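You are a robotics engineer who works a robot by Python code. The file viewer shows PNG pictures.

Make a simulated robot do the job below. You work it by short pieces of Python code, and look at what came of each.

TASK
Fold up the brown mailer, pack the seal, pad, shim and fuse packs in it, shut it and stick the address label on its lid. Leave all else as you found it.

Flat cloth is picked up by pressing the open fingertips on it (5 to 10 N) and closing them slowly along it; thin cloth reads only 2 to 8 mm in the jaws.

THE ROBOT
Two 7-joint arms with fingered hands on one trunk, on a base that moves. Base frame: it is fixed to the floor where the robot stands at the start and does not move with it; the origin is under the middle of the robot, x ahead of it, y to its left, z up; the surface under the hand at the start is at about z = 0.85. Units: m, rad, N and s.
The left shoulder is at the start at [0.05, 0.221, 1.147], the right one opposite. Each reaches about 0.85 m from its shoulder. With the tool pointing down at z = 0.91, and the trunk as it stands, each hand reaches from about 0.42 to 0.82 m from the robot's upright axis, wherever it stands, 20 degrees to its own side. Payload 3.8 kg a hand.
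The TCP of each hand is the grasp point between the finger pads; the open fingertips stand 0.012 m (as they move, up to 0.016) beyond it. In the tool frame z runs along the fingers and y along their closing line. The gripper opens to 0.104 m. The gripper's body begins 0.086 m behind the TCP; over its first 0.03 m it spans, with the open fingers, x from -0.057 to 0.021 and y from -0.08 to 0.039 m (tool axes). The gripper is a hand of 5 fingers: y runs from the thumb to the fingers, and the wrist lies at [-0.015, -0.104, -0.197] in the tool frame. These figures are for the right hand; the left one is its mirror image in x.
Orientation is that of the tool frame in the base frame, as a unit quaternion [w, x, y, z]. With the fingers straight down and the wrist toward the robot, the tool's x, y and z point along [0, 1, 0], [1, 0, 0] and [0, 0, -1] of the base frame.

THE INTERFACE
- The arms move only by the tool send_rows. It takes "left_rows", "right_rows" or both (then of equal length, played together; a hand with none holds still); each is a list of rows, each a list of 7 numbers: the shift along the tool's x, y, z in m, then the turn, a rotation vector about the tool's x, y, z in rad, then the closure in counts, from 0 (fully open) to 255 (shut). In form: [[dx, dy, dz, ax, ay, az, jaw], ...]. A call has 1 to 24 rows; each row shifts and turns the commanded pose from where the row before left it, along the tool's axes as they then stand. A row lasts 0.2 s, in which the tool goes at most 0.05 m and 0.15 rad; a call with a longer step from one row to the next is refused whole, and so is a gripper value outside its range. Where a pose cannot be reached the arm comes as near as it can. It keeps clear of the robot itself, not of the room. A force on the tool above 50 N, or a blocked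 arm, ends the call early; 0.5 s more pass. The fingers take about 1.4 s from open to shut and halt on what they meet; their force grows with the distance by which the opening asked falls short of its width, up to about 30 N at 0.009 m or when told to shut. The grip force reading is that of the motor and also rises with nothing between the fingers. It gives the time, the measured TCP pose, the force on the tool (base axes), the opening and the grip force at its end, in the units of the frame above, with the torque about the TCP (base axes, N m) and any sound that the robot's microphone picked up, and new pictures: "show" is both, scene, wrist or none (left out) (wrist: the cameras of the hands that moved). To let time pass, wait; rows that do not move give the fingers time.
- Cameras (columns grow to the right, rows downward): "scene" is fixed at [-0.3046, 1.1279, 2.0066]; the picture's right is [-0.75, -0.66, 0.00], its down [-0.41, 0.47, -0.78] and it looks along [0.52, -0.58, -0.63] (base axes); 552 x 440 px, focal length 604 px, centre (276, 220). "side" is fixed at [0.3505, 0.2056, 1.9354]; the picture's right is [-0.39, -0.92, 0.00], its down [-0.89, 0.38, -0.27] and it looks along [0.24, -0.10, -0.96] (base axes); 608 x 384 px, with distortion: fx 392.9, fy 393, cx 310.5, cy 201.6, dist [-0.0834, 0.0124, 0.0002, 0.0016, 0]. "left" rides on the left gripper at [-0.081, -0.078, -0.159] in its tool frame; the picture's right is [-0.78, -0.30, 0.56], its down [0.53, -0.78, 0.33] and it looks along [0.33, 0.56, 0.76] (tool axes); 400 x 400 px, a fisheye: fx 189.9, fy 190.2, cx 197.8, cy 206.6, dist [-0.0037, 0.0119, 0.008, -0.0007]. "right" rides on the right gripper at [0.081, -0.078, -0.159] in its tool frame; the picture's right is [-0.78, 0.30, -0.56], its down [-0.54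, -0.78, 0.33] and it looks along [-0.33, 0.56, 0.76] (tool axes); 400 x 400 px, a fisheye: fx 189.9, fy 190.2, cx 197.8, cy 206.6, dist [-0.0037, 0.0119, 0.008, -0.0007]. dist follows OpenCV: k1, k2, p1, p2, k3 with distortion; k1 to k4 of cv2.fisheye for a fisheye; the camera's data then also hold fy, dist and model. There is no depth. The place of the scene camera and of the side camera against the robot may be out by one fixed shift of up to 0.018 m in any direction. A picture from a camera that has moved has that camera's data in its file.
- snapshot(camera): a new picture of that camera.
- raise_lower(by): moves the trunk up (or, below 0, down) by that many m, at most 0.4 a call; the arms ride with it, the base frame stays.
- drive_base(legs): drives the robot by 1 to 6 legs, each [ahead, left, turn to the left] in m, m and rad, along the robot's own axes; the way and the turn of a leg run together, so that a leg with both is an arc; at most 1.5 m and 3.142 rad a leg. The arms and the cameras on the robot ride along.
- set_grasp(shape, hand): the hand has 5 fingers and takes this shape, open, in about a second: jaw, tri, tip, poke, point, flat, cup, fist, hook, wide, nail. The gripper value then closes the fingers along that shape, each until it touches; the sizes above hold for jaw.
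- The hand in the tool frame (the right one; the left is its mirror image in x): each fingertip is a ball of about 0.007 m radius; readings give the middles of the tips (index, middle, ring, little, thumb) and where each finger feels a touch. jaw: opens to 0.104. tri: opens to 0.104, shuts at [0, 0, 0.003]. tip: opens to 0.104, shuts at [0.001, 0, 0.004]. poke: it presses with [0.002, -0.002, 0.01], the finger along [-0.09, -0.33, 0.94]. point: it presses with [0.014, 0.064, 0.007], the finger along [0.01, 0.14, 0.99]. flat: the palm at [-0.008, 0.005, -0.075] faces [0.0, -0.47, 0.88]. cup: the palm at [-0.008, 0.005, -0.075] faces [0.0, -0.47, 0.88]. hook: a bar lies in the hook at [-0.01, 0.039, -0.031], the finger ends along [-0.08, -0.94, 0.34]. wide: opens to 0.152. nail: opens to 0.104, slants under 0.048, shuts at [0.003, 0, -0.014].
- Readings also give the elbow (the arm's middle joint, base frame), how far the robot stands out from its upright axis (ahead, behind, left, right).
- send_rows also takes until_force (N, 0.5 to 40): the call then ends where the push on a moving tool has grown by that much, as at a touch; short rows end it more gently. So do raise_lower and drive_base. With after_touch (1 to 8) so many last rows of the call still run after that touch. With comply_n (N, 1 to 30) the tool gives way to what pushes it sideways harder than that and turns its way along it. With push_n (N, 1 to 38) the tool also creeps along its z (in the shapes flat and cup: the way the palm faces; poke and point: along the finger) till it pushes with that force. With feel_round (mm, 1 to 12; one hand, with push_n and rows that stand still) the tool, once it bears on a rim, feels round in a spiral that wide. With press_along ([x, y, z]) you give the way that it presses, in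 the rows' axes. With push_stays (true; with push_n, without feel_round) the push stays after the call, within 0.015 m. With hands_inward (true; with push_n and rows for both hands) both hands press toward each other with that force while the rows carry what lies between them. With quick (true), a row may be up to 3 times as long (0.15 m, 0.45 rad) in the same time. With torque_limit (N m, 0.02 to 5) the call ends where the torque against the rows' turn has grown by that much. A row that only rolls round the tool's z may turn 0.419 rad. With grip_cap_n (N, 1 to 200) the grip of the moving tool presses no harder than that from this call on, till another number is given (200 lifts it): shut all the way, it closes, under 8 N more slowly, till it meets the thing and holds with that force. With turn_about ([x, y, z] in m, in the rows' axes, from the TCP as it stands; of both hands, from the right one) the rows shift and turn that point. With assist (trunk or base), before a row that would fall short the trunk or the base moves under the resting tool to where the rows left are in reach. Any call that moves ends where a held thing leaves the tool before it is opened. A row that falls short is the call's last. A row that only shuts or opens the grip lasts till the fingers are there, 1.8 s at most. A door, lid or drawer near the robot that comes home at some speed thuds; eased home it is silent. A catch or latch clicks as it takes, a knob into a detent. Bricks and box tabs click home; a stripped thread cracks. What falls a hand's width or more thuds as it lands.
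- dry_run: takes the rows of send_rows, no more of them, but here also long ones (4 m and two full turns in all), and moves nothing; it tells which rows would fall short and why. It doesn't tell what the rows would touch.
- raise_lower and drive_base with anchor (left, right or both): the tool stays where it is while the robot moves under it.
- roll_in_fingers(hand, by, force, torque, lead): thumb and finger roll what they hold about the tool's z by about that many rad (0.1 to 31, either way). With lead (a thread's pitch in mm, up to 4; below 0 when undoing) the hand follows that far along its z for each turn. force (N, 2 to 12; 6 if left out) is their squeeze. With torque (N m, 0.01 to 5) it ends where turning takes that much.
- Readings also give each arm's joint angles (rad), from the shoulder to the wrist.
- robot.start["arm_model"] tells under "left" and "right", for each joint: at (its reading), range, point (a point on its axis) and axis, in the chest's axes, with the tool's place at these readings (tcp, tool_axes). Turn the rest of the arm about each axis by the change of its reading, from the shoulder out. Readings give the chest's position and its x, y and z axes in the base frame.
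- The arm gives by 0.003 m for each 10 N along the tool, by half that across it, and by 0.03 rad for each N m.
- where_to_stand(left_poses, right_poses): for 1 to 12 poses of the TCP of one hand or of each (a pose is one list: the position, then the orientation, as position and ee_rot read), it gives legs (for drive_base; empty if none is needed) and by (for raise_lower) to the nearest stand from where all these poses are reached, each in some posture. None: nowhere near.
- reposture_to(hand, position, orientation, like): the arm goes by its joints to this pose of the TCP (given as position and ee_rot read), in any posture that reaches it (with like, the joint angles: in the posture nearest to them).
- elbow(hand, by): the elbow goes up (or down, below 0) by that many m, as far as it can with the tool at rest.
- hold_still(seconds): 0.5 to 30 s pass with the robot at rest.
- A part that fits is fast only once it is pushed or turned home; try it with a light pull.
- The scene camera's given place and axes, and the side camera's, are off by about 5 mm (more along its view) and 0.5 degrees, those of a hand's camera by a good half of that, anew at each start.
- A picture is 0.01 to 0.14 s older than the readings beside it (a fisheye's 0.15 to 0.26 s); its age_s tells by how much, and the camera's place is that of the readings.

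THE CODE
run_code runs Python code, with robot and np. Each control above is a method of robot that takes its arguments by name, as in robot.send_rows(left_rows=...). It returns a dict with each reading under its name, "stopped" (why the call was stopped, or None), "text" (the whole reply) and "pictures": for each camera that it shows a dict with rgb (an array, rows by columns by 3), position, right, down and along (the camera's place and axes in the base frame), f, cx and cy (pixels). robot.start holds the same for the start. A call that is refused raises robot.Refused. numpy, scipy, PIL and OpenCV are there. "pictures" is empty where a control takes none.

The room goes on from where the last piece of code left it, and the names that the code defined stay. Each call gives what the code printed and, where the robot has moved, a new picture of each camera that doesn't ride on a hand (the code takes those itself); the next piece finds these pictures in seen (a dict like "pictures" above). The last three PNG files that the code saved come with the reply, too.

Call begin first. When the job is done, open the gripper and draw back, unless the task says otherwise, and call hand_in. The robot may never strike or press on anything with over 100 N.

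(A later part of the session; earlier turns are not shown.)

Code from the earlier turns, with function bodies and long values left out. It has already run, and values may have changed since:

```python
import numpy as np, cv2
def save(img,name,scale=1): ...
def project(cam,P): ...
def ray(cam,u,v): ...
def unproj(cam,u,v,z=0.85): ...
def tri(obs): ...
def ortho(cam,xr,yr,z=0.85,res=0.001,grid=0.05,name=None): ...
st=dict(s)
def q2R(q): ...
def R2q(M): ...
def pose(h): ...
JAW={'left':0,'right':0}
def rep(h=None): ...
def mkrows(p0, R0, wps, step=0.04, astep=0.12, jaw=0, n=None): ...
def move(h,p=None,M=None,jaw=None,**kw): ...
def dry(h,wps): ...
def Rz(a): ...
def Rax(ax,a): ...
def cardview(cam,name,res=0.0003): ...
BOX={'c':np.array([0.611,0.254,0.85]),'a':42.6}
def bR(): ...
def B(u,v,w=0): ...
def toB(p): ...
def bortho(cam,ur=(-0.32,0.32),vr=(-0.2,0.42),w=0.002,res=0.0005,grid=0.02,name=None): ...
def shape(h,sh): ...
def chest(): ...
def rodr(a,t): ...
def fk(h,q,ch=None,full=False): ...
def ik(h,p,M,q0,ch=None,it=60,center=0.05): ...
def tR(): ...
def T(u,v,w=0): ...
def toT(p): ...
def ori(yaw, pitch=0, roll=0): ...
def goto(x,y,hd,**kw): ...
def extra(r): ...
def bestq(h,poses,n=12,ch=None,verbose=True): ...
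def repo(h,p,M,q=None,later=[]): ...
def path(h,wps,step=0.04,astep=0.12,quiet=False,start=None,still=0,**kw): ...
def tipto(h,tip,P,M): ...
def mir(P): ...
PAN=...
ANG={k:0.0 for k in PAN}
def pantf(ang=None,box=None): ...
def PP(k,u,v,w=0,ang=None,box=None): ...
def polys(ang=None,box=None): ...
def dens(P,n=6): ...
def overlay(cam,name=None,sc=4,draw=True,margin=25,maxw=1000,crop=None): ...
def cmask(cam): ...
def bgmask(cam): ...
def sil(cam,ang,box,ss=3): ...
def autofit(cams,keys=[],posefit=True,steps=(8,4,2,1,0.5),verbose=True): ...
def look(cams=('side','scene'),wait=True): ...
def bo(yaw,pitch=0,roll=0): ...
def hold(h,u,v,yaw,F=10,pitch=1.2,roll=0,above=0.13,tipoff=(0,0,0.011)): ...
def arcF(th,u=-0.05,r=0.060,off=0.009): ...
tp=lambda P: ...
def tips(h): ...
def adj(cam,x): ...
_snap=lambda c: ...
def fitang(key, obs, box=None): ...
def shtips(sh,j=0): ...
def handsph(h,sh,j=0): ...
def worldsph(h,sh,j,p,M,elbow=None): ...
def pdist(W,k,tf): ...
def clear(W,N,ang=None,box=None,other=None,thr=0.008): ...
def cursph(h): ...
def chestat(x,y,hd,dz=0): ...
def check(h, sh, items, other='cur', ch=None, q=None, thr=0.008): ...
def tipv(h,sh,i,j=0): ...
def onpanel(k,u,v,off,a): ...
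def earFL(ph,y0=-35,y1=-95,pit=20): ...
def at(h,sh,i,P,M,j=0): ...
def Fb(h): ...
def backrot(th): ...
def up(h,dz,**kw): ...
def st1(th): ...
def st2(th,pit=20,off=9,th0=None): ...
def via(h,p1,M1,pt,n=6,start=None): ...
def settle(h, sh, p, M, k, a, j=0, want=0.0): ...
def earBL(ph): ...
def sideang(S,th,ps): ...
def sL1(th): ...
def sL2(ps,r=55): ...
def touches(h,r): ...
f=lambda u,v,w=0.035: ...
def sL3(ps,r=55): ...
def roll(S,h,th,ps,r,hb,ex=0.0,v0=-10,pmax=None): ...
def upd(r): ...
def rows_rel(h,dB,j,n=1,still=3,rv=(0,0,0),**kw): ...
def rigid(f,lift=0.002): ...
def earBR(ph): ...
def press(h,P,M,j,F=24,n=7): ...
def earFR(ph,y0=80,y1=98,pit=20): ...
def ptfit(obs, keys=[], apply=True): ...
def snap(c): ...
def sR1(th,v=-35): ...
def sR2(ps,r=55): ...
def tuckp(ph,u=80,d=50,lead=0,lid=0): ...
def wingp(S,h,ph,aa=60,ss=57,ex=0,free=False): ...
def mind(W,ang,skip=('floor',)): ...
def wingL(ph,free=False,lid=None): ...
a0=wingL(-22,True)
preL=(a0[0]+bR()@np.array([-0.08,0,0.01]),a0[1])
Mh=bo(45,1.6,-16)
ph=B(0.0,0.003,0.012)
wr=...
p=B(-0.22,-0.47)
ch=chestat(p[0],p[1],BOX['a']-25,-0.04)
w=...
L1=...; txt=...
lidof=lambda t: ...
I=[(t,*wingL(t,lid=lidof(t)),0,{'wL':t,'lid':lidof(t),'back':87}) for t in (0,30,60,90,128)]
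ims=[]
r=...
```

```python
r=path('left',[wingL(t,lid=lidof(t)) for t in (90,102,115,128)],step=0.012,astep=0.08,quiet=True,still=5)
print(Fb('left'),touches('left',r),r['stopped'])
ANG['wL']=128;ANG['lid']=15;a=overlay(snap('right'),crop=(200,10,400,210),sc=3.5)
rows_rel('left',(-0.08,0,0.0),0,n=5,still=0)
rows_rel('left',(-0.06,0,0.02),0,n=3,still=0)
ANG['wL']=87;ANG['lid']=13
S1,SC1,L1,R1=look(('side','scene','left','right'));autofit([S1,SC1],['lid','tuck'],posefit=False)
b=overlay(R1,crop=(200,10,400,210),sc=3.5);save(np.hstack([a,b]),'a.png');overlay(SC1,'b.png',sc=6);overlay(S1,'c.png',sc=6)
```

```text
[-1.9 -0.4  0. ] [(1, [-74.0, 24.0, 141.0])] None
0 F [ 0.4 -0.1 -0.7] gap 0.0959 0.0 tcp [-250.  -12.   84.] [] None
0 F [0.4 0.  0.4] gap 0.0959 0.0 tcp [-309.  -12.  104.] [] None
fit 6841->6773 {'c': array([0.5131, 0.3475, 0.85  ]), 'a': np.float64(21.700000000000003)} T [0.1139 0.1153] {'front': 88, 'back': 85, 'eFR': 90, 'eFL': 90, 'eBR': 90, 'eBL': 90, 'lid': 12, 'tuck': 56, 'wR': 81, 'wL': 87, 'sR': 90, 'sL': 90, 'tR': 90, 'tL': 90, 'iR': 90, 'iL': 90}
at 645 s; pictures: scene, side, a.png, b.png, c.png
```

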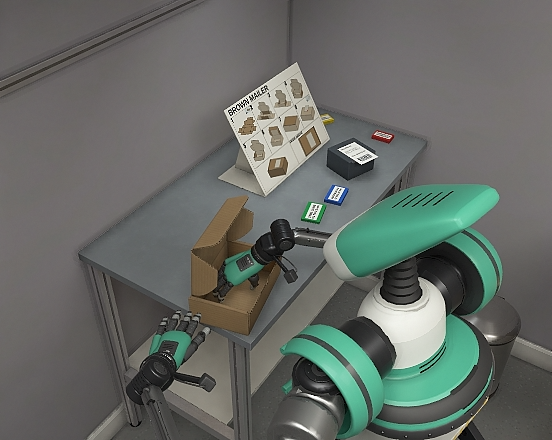

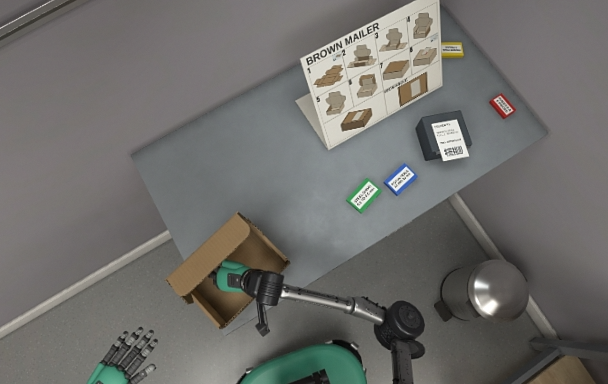

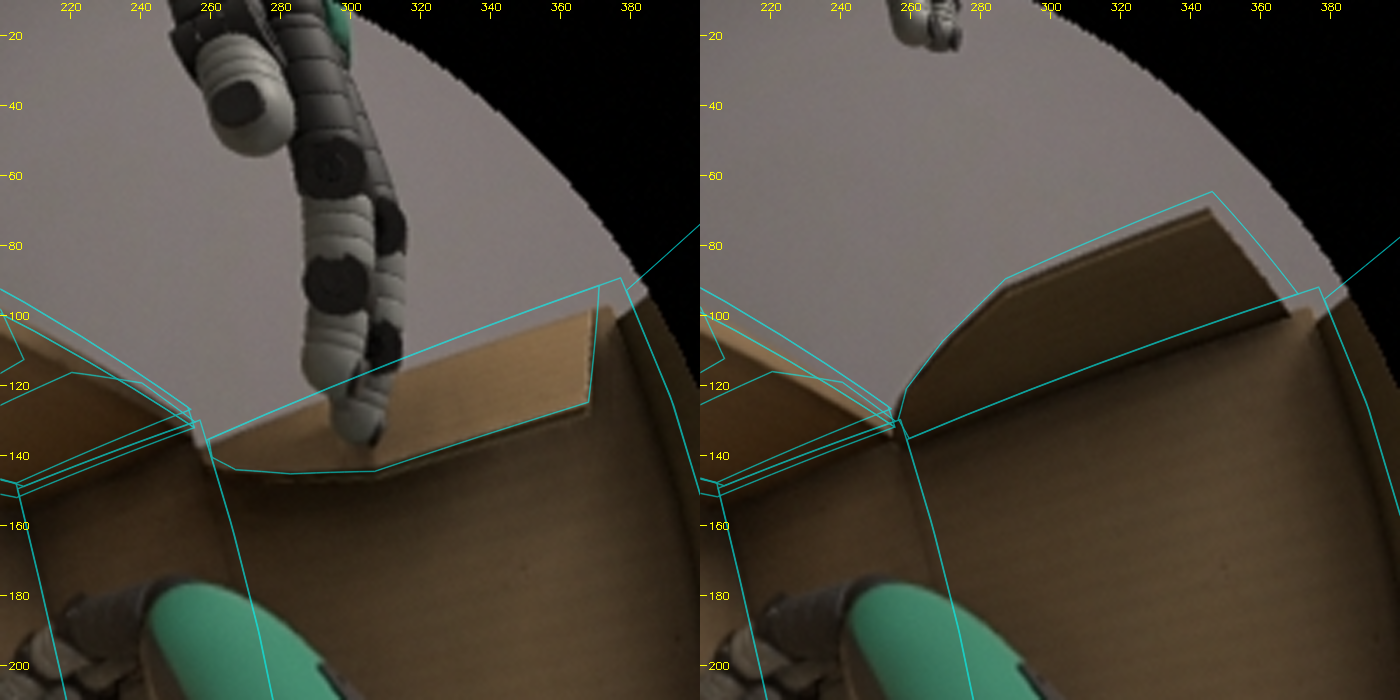

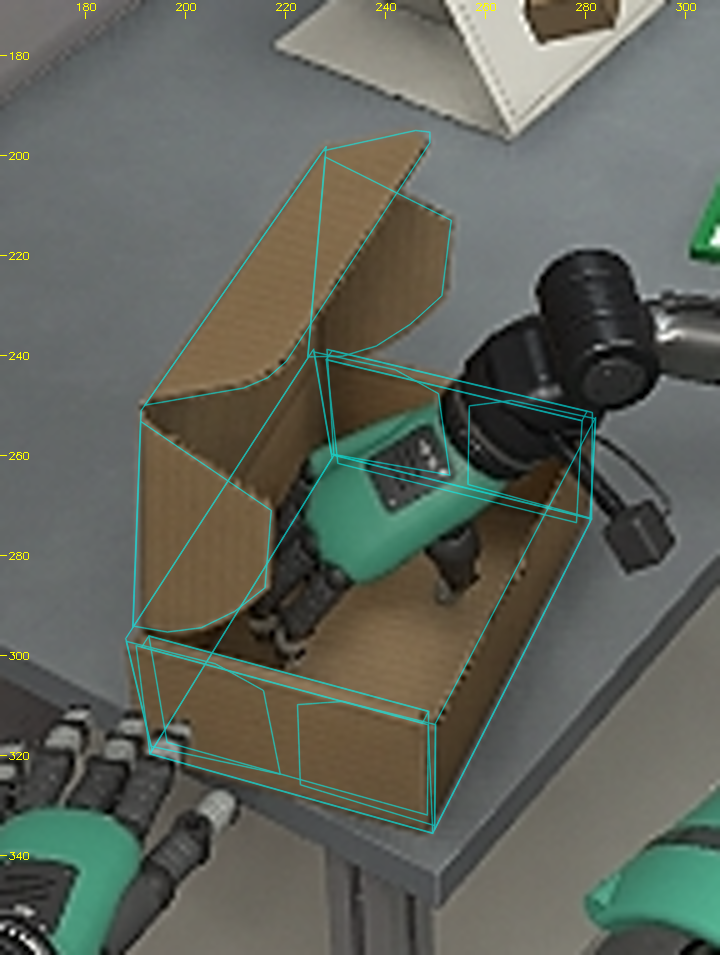

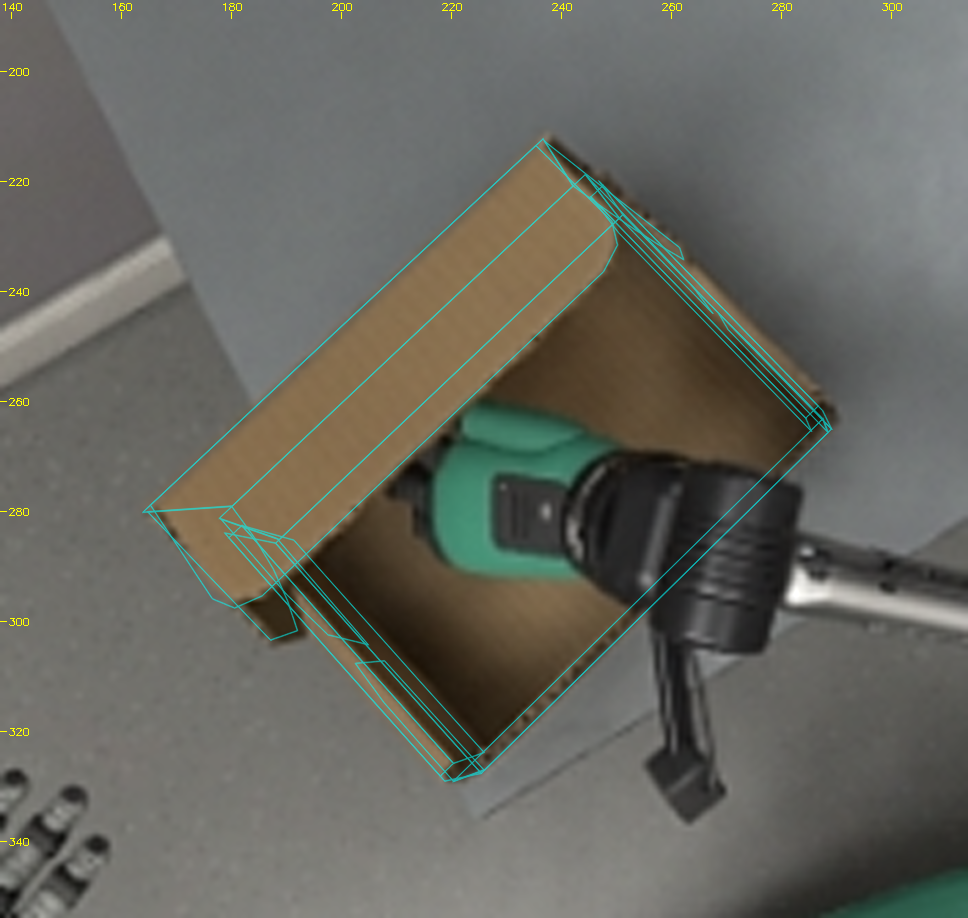

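```python
import inspect
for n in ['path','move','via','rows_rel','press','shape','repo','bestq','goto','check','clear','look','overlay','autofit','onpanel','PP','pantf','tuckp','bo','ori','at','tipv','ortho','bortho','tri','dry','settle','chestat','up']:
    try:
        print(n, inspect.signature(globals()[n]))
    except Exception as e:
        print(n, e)
print(BOX, ANG)
print(PAN)
print(JAW)
```

```text
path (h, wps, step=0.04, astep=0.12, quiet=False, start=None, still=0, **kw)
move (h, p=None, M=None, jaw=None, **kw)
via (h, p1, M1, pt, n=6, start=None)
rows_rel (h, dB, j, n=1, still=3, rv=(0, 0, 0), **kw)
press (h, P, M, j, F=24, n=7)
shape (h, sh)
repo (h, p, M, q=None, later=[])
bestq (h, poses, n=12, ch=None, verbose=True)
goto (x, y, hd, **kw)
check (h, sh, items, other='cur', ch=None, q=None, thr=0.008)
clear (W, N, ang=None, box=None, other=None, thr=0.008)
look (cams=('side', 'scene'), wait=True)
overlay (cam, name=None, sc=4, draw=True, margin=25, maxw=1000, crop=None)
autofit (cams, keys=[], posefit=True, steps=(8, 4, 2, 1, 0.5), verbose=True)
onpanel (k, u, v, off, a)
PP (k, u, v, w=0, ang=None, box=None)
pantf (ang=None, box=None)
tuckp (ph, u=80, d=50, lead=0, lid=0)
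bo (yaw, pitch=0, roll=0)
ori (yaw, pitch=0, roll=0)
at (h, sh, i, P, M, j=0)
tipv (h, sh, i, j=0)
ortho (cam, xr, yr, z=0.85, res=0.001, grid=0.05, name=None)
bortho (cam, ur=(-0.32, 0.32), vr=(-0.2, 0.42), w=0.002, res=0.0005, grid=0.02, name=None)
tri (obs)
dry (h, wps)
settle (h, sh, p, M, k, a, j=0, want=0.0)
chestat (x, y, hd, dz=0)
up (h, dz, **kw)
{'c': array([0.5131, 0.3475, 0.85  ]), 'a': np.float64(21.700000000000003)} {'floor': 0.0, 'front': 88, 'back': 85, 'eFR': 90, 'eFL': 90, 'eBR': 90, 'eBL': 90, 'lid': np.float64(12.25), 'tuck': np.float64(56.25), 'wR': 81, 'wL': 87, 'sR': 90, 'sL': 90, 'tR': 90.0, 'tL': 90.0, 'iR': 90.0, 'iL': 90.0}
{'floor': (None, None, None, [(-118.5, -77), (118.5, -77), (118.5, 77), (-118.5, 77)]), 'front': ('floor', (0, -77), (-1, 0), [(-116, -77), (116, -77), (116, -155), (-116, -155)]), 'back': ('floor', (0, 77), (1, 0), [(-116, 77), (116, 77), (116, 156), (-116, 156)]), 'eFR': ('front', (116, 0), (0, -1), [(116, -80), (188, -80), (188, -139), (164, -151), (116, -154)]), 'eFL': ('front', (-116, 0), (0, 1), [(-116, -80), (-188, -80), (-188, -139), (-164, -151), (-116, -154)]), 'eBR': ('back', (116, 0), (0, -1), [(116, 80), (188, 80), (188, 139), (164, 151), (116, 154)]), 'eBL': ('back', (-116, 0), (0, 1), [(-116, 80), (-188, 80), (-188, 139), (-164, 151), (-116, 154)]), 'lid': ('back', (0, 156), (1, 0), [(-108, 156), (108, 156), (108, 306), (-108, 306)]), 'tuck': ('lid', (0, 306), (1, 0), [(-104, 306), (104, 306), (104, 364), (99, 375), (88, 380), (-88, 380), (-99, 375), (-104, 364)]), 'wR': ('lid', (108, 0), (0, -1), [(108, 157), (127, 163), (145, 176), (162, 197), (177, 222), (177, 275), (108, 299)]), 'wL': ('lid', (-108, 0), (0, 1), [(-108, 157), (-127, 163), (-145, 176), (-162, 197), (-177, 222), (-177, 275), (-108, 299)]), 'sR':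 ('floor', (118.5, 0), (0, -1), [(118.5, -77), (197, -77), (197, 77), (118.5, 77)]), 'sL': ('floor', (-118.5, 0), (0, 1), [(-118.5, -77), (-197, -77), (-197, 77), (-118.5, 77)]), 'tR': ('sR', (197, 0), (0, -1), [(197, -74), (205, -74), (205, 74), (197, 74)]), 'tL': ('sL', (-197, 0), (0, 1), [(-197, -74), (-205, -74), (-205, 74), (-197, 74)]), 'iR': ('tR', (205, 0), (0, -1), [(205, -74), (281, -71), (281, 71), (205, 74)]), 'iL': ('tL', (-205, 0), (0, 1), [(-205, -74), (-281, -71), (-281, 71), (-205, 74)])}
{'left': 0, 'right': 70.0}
at 645 s; pictures: none, as the robot has not moved
```

```python
cs = look(('side','scene','left','right'))
print(type(cs))
for k in (cs if isinstance(cs,dict) else []):
    print(k, cs[k]['rgb'].shape)
save(cs['side']['rgb'],'side.png',2)
save(cs['scene']['rgb'],'scene.png',2)
save(np.hstack([cs['left']['rgb'],cs['right']['rgb']]),'wr.png',2)
```

```text
<class 'list'>
Traceback (most recent call last):
  File "code95", line 5, in <module>
    save(cs['side']['rgb'],'side.png',2)
         ~~^^^^^^^^
TypeError: list indices must be integers or slices, not str
at 645 s; pictures: scene, side
```

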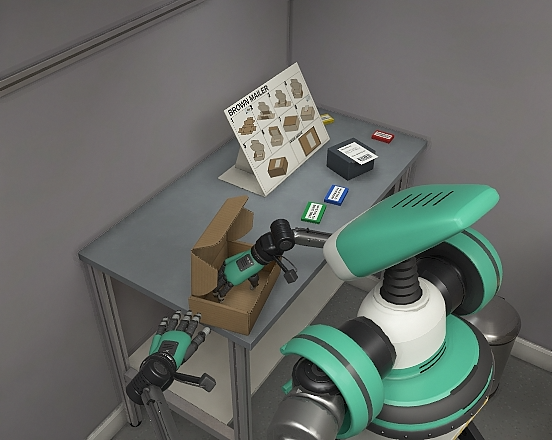

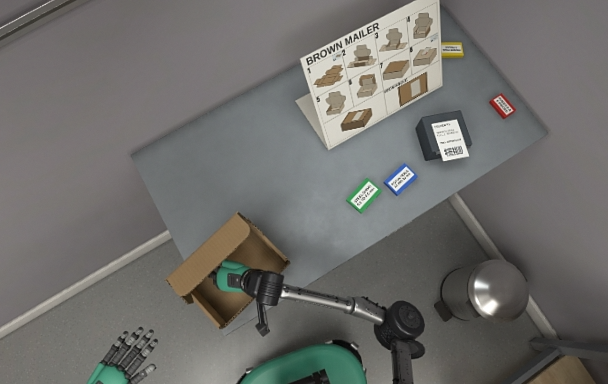

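```python
side,scene,lc,rc = cs
save(side['rgb'],'side.png',2)
save(scene['rgb'][150:400,100:380],'scene.png',4)
save(np.hstack([lc['rgb'],rc['rgb']]),'wr.png',2)
```

```text
at 645 s; pictures: side.png, scene.png, wr.png
```

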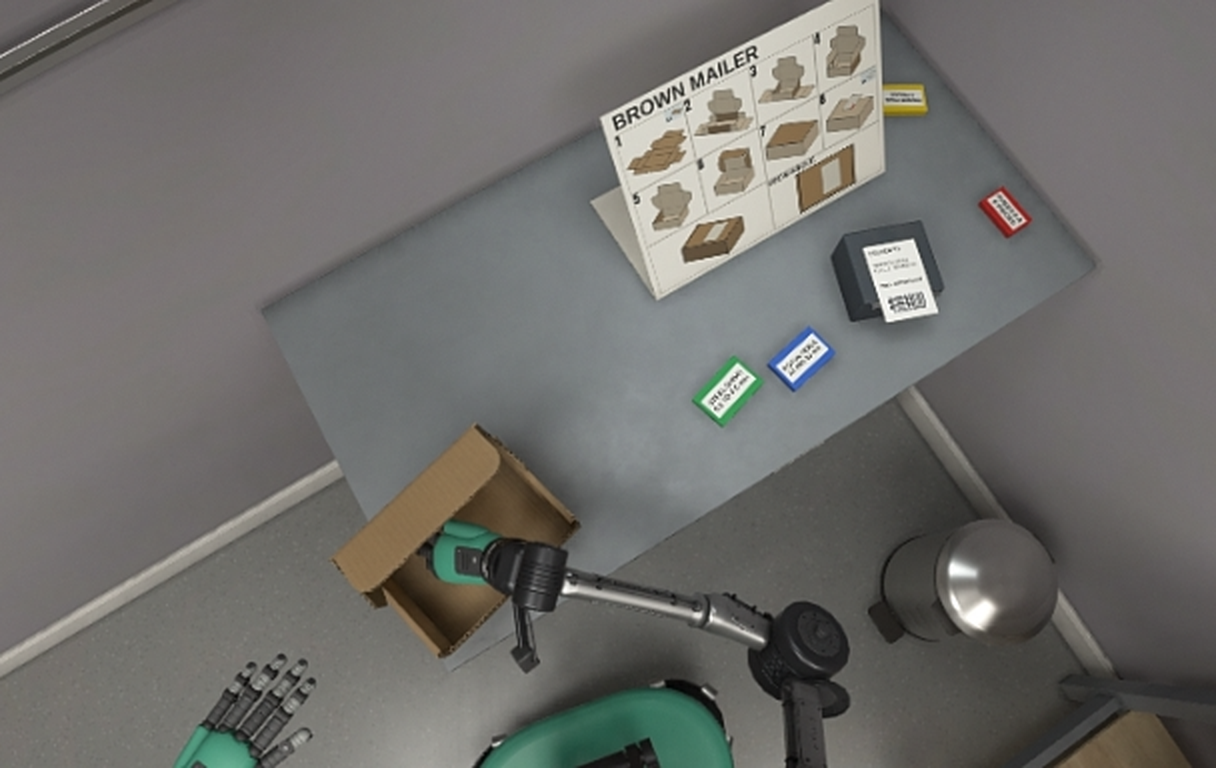

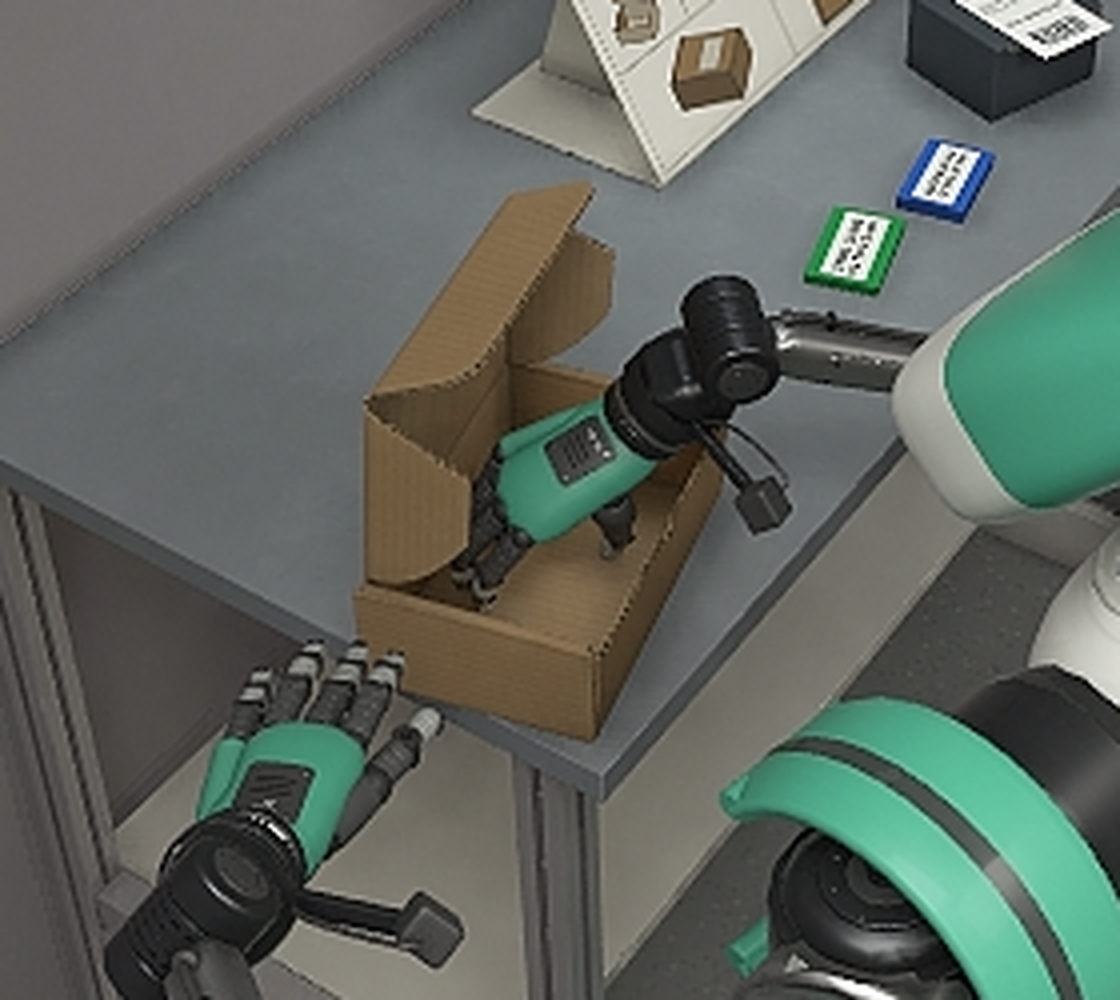

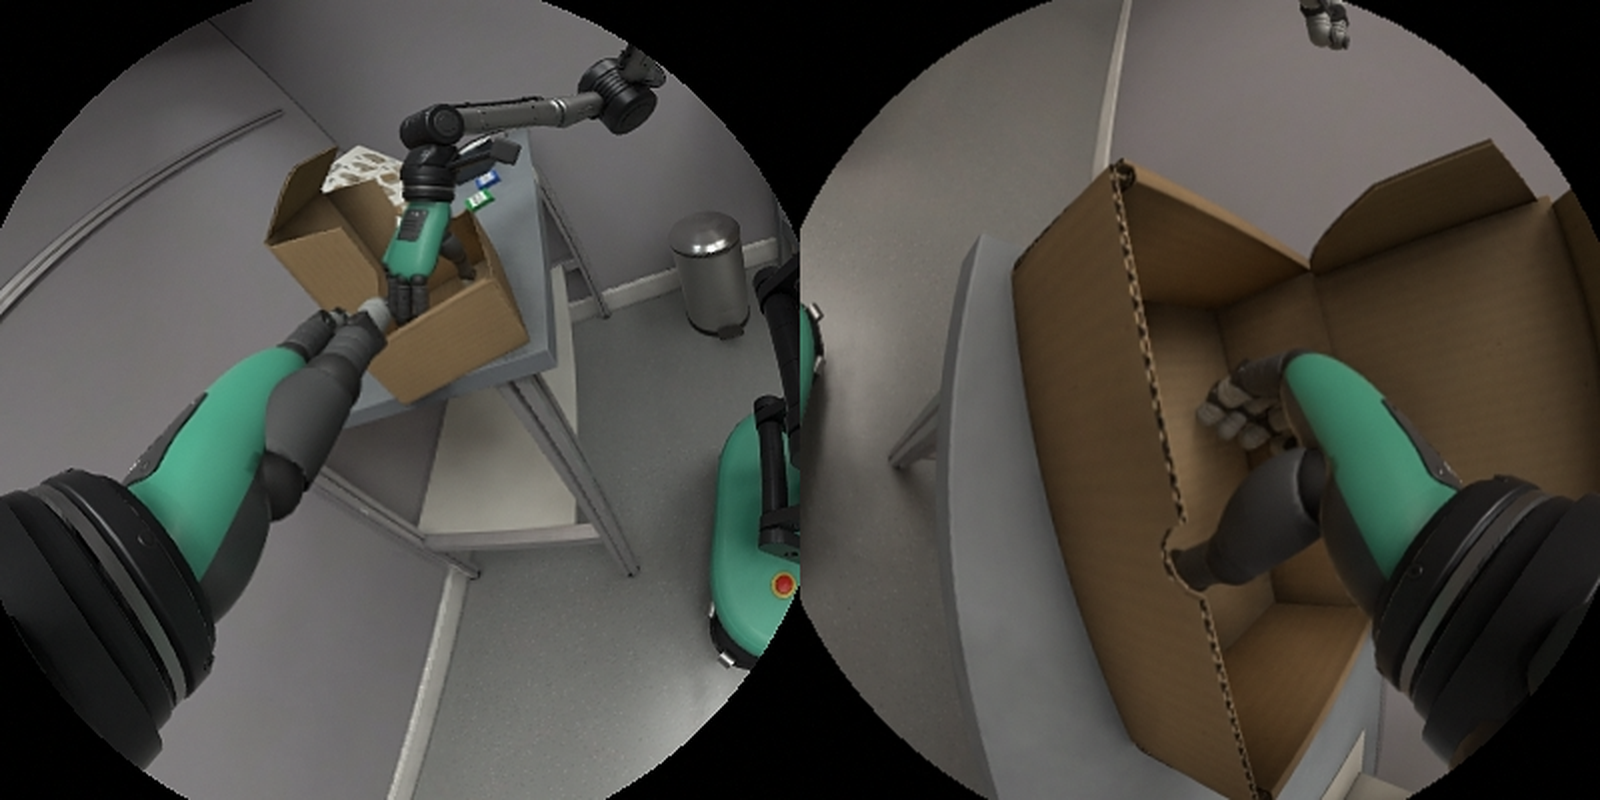

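```python
for w in wr: print((toB(w[0])*1000).round(), w[2:] )
p,M=pose('right');print(toB(p)*1000, st['right_joint angles'], st['left_joint angles'])
items=[('up%d'%i,p+bR()@np.array(d),M,70,{}) for i,d in enumerate([(0,0,0.02),(0,0,0.04),(0,-0.015,0.075),(0.015,-0.028,0.09),(0.03,-0.04,0.10),(0.04,-0.07,0.13)])]
check('right','jaw',items,thr=0.012)
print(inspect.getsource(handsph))
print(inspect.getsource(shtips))
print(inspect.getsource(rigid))
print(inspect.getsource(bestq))
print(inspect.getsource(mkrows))
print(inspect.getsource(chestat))
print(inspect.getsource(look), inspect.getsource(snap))
print([k for k in st])
```

```text
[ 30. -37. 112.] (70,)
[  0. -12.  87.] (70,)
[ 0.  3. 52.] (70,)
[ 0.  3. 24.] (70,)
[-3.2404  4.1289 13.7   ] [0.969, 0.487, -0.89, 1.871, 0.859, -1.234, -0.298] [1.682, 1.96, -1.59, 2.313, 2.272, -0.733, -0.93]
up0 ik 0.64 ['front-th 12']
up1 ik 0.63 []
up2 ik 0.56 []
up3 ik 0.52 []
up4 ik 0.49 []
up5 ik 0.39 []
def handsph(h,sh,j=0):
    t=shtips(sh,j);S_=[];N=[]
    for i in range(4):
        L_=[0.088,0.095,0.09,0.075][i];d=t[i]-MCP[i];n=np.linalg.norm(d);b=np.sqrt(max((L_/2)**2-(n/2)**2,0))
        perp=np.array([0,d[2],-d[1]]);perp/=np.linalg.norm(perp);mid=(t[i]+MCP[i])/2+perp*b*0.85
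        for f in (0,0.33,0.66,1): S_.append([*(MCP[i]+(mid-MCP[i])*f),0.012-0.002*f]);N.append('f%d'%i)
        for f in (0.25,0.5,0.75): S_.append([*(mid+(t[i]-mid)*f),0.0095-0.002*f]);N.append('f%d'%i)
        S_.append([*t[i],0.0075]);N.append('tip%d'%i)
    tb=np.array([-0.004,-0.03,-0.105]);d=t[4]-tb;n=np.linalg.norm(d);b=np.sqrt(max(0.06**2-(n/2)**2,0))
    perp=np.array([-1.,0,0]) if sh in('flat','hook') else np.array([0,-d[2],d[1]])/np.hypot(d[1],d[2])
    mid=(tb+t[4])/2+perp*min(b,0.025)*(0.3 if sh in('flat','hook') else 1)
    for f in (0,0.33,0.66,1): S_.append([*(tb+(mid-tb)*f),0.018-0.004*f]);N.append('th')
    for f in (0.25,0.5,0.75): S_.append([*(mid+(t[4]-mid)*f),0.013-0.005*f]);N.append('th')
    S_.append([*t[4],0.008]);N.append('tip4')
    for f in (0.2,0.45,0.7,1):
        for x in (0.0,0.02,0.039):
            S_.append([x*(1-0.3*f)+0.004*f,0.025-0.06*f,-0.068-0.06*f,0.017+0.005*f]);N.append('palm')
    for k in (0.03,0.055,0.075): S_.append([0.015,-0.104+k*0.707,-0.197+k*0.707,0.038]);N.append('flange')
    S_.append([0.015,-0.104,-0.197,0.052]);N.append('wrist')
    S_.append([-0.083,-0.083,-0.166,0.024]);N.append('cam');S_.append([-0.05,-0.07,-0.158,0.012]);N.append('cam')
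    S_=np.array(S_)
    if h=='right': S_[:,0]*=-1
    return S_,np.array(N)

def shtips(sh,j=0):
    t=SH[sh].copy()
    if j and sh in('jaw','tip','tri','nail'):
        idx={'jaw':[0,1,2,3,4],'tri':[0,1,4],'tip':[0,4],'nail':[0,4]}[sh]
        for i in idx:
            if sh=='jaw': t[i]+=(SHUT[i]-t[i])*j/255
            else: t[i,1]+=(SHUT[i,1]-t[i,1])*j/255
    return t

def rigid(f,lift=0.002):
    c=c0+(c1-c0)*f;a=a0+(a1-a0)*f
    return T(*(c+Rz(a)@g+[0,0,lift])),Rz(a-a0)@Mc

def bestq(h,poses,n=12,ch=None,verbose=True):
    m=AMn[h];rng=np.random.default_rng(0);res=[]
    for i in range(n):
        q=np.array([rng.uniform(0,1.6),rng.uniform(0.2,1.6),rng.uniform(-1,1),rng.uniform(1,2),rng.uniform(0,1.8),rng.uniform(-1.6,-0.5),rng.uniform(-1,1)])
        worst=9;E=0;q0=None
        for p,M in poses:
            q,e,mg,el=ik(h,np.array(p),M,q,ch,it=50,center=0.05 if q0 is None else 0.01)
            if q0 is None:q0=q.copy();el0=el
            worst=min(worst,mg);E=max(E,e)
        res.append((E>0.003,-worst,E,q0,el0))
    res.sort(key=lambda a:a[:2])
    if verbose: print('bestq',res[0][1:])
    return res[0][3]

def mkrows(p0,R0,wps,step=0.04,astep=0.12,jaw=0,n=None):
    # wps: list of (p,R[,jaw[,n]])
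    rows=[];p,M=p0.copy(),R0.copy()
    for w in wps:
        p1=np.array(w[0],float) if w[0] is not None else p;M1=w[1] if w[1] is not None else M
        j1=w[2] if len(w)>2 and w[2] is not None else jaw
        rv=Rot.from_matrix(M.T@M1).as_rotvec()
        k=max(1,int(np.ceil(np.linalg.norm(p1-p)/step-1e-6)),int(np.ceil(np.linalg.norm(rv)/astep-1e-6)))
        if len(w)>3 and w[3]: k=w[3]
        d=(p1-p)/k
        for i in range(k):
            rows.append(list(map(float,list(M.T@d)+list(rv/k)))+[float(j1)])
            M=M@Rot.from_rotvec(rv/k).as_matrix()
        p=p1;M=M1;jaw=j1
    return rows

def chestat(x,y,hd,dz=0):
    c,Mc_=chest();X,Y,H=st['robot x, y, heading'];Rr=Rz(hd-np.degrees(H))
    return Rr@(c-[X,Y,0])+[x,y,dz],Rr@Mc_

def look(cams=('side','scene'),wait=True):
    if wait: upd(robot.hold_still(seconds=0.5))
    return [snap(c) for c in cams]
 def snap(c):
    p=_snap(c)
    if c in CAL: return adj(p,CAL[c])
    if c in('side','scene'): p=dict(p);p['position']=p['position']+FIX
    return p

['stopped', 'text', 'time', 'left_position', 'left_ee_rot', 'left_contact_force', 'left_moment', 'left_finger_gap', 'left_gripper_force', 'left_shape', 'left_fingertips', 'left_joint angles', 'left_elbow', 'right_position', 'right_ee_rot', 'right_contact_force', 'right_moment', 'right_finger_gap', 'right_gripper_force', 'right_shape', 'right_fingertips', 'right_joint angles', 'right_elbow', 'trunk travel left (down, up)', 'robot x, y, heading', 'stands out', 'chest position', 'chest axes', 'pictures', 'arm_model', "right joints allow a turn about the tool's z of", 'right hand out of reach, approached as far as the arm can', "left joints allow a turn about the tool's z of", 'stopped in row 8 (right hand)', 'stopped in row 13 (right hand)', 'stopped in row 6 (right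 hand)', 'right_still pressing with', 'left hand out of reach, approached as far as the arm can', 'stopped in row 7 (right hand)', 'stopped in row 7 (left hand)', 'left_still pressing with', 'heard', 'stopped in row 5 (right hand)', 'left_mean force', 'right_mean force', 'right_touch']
at 645 s; pictures: none, as the robot has not moved
```

```python
p,M=pose('right')
r=path('right',[(p+bR()@np.array(d),M,70) for d in [(0.002,0.001,0.012),(0.002,0.001,0.04),(0.002,-0.013,0.075),(0.03,-0.04,0.10),(0.05,-0.08,0.135)]],step=0.015)
M0=bo(0,0,0)
for u in (-0.045,0.045):
    items=[('%d,%d,%d'%(u*1000,v*1000,w*1000),B(u,v,w),M0,j,{}) for v,w,j in [(-0.08,0.125,110),(-0.04,0.115,110),(-0.02,0.11,110),(-0.012,0.07,110),(-0.005,0.035,110),(-0.005,0.014,110),(-0.005,0.014,70),(-0.01,0.07,70)]]
    check('right','jaw',items,thr=0.015)
cs=look(('side','scene','left','right'))
autofit(cs[:2],['lid','tuck'])
overlay(cs[0],'a.png');overlay(cs[1],'b.png');overlay(cs[2],'c.png')
```

```text
> right joints allow a turn about the tool's z of: [1.396, -3.142]
right p [0.4599 0.274  0.9861] z [ 0.27 -0.08 -0.96] y [0.39 0.92 0.03] F [-0.3, -0.3, 0.5] gap 0.0759 gf 0.1
-45,-80,125 ik 0.30 []
-45,-40,115 ik 0.45 []
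-45,-20,110 ik 0.53 []
-45,-12,70 ik 0.56 ['front-th 14']
-45,-5,35 ik 0.59 ['front-th 4']
-45,-5,14 ik 0.61 ['floor-tip1 0', 'front-th 1', 'TABLE-tip1 2']
-45,-5,14 ik 0.61 ['floor-tip1 0', 'front-th -3', 'back-f1 14', 'TABLE-tip1 2']
-45,-10,70 ik 0.57 ['front-th 11']
45,-80,125 ik 0.31 []
45,-40,115 ik 0.46 []
45,-20,110 ik 0.54 []
45,-12,70 ik 0.57 ['front-th 14']
45,-5,35 ik 0.60 ['front-th 4', 'tR-f3 12', 'iR-f3 12']
45,-5,14 ik 0.61 ['floor-tip1 0', 'front-th 1', 'eBR-f3 15', 'tR-f3 9', 'iR-f3 9', 'TABLE-tip1 2']
45,-5,14 ik 0.61 ['floor-tip1 0', 'front-th -3', 'back-f1 14', 'tR-f3 9', 'iR-f3 9', 'TABLE-tip1 2']
45,-10,70 ik 0.57 ['front-th 11', 'wR-f3 14']
fit 6682->6682 {'c': array([0.5131, 0.3475, 0.85  ]), 'a': np.float64(21.700000000000003)} T [0.1139 0.1153] {'front': 88, 'back': 85, 'eFR': 90, 'eFL': 90, 'eBR': 90, 'eBL': 90, 'lid': 12, 'tuck': 56, 'wR': 81, 'wL': 87, 'sR': 90, 'sL': 90, 'tR': 90, 'tL': 90, 'iR': 90, 'iL': 90}
at 649 s; pictures: scene, side, a.png, b.png, c.png
```

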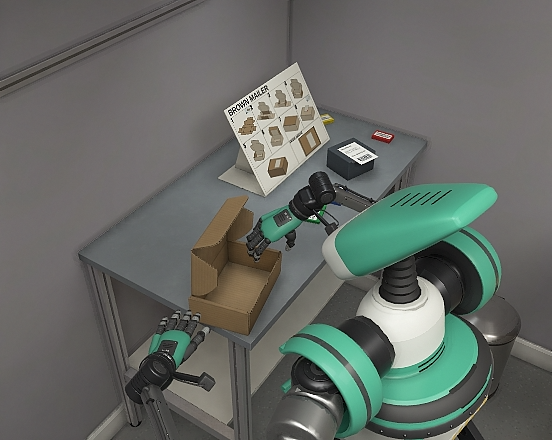

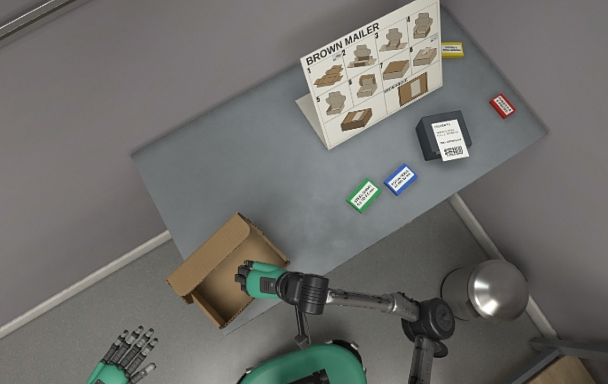

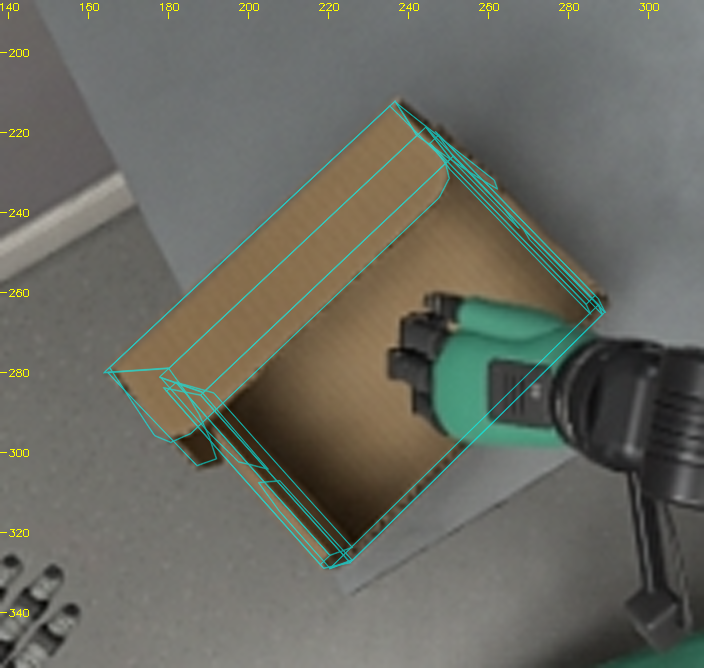

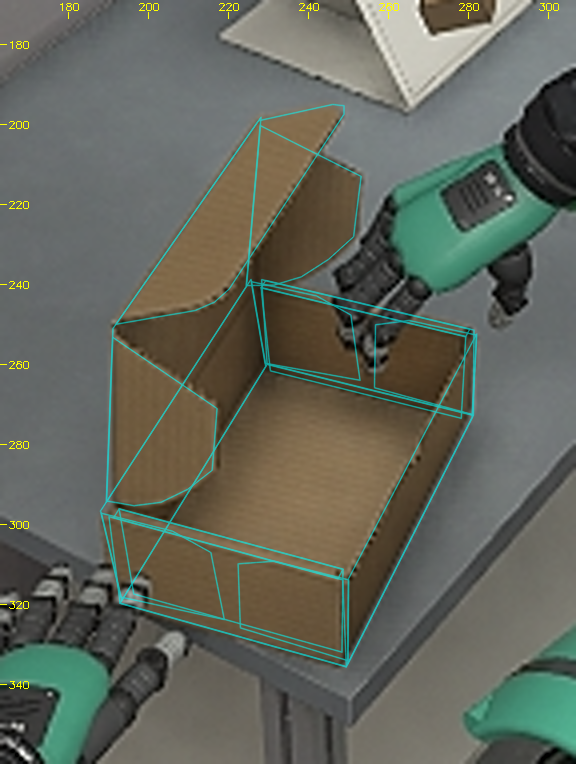

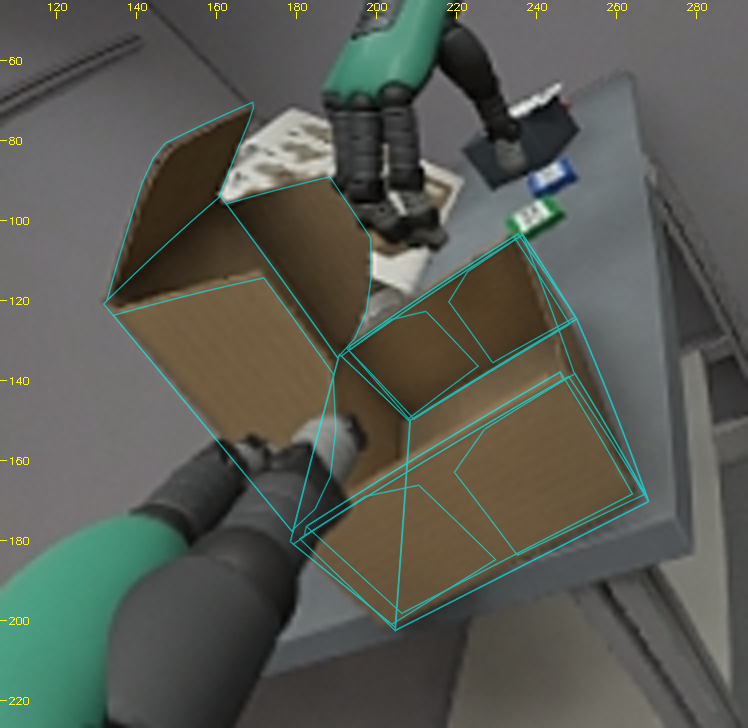

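```python
Mg=bo(7,0,0);pg=B(0.038,-0.0785,0.052)
newbox={'c':T(0.27,0.15,0),'a':8.3}
old=dict(BOX)
def boxinterp(f): return {'c':old['c']+(newbox['c']-old['c'])*f,'a':old['a']+(newbox['a']-old['a'])*f}
def carry(f,lift=0.0):
    b=boxinterp(f);Rr=Rz(b['a']-old['a']);return b['c']+Rr@(pg-old['c'])+[0,0,lift],Rr@Mg
check('right','jaw',[('above',pg+[0,0,0.07],Mg,150,{}),('at',pg,Mg,150,{})],thr=0.015)
q=np.array(st['right_joint angles'])
for f in (0,0.25,0.5,0.75,1):
    p,M=carry(f);q,e,mg,el=ik('right',p,M,q,None,center=0.02);print(f,p.round(3),e,mg,el)
print(newbox)
print(dry('right',[(pg+[0,0,0.07],Mg),(pg,Mg),carry(0.5),carry(1)]))
```

```text
above ik 0.33 []
at ik 0.32 []
0 [0.454 0.283 0.902] 1.1268540937212616e-16 0.31809273558928064 [ 0.2096 -0.0439  0.9842]
0.25 [0.465 0.249 0.902] 3.3623924208483104e-16 0.3273034889292439 [ 0.1966 -0.0704  1.012 ]
0.5 [0.475 0.216 0.902] 3.6144587809295414e-16 0.34840931553884635 [ 0.182  -0.0881  1.0315]
0.75 [0.486 0.182 0.902] 2.2771874246715707e-16 0.38093725424452485 [ 0.1681 -0.1004  1.0455]
1 [0.498 0.149 0.902] 2.8610001063335626e-16 0.4243778334906496 [ 0.1562 -0.1089  1.0557]
{'c': array([0.5699, 0.198 , 0.85  ]), 'a': 8.3}
every row is in reach
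right fingertips at the last pose, as now bent (base frame): [[0.54, 0.165, 0.898], [0.545, 0.149, 0.898], [0.549, 0.132, 0.902], [0.552, 0.118, 0.915], [0.455, 0.135, 0.899]]
at 649 s; pictures: scene, side
```

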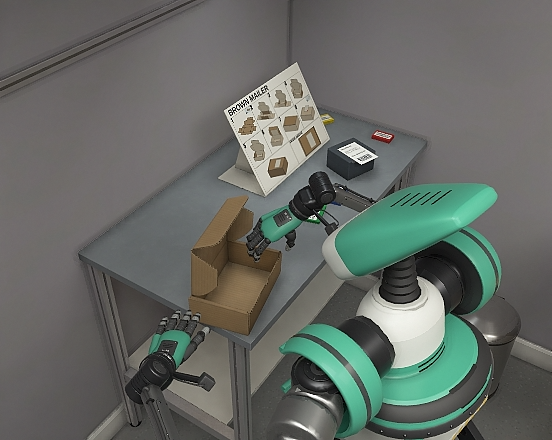

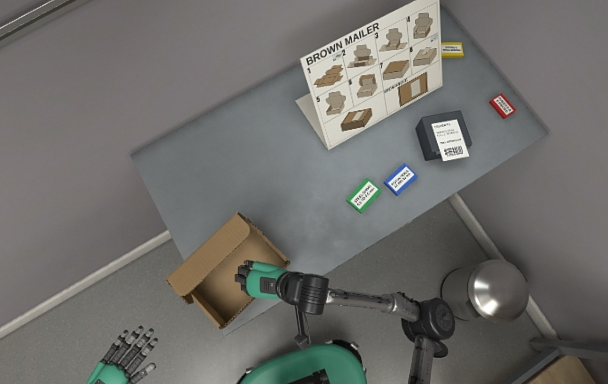

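```python
r=path('right',[(pg+[0,0,0.075],Mg,150)],step=0.02,still=2)
r=path('right',[(pg,Mg,150)],step=0.015,until_force=5)
for j in (200,230,255):
    rows_rel('right',(0,0,0),j,n=1,still=1,grip_cap_n=12)
cs=look(('side','scene','right'))
overlay(cs[0],'a.png');overlay(cs[1],'b.png');save(cs[2]['rgb'],'c.png',2)
```

```text
> right joints allow a turn about the tool's z of: [2.793, -3.491]
right p [0.4556 0.2818 0.9761] z [ 0. -0. -1.] y [0.88 0.48 0.  ] F [-1.0, 0.2, 0.6] gap 0.0427 gf 0.1
  > right joints allow a turn about the tool's z of: [2.269, -3.491]
right p [0.4545 0.2831 0.9037] z [ 0. -0. -1.] y [0.88 0.48 0.  ] F [-0.1, 0.4, 0.6] gap 0.0426 gf 0.1
200 F [-0.1 -0.   0.1] gap 0.0227 0.0 tcp [ 38. -78.  53.] [] None
230 F [ 0.3  0.1 -0.1] gap 0.0094 0.1 tcp [ 38. -78.  53.] [] None
255 F [-0.1  0.1  0.3] gap 0.0007 12.1 tcp [ 38. -78.  53.] [(0, [31.0, -77.0, 49.0]), (1, [49.0, -79.0, 50.0]), (2, [65.0, -78.0, 53.0]), (4, [38.0, -81.0, 51.0])] None
at 659 s; pictures: scene, side, a.png, b.png, c.png
```

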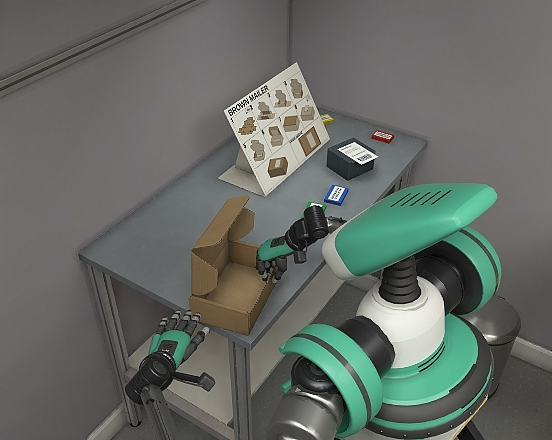

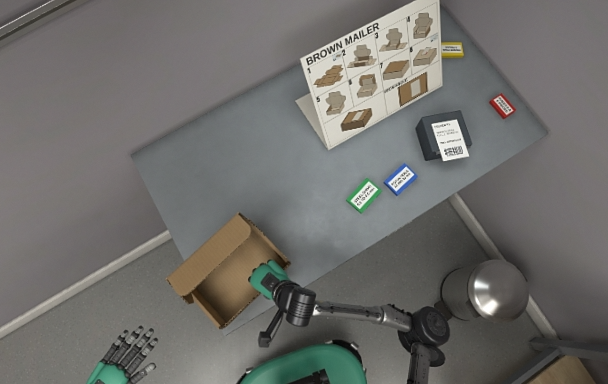

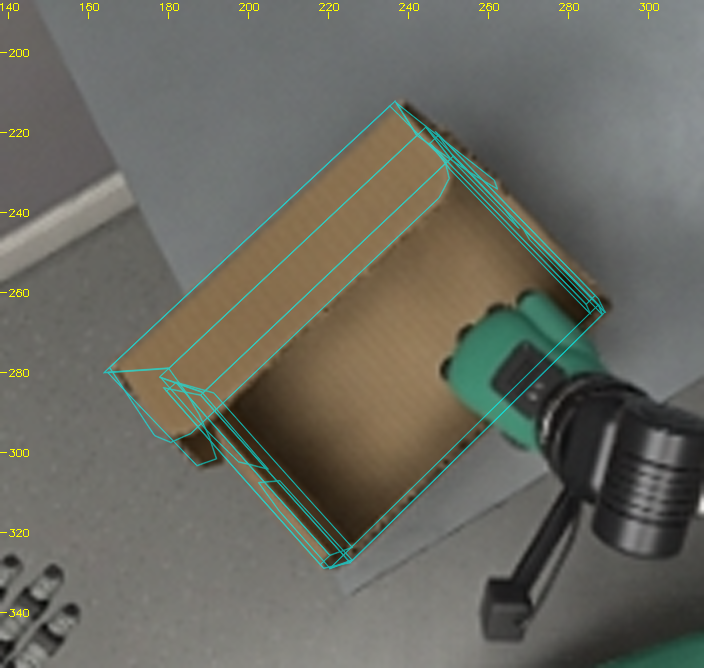

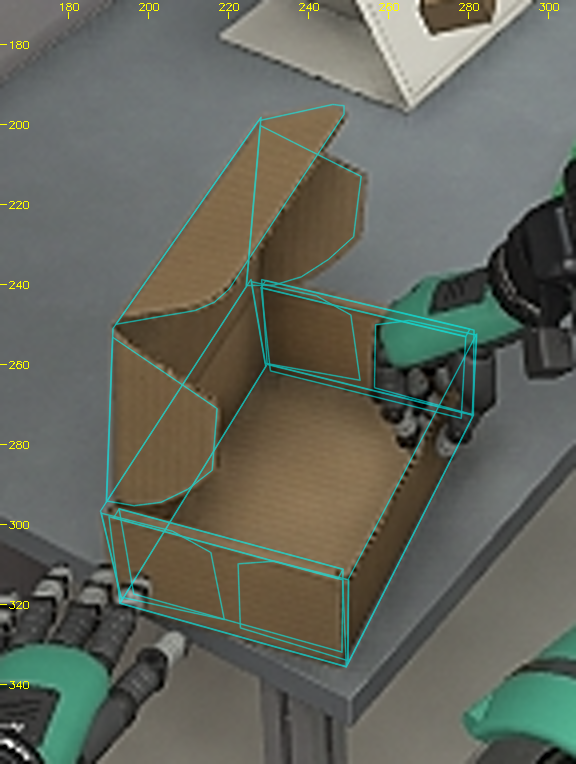

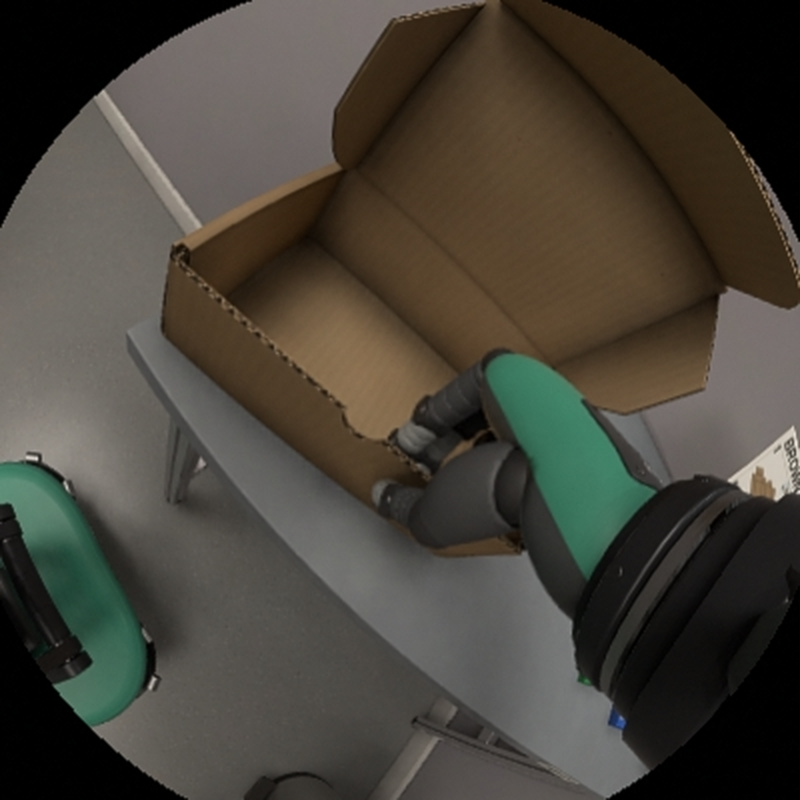

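```python
r=path('right',[(*carry(f,0.002),255) for f in (0.1,0.25,0.5,0.75,1)],step=0.012,still=2)
BOX.update(newbox)
print(st['right_finger_gap'],touches('right',r))
cs=look(('side','scene','left'))
autofit(cs[:2],[])
overlay(cs[0],'a.png');overlay(cs[1],'b.png');overlay(cs[2],'c.png')
```

```text
> right_touch: [[0.0054, 0.002, 0.0043], [-0.0103, -0.0005, 0.004], [-0.0263, -0.0038, 0.0011], -, [-0.0007, -0.0021, 0.002]]
  > right joints allow a turn about the tool's z of: [2.443, -3.316]
right p [0.4975 0.1466 0.9033] z [-0.  0. -1.] y [ 0.96  0.27 -0.  ] F [-0.2, 0.1, -0.2] gap 0.0001 gf 12.3
0.0001 [(0, [35.0, -78.0, 49.0]), (1, [51.0, -78.0, 49.0]), (2, [67.0, -79.0, 52.0]), (4, [41.0, -81.0, 51.0])]
fit 6883->6456 {'c': array([0.5699, 0.1925, 0.85  ]), 'a': np.float64(7.300000000000001)} T [0.2754 0.1492] {'front': 88, 'back': 85, 'eFR': 90, 'eFL': 90, 'eBR': 90, 'eBL': 90, 'lid': 12, 'tuck': 56, 'wR': 81, 'wL': 87, 'sR': 90, 'sL': 90, 'tR': 90, 'tL': 90, 'iR': 90, 'iL': 90}
at 662 s; pictures: scene, side, a.png, b.png, c.png
```

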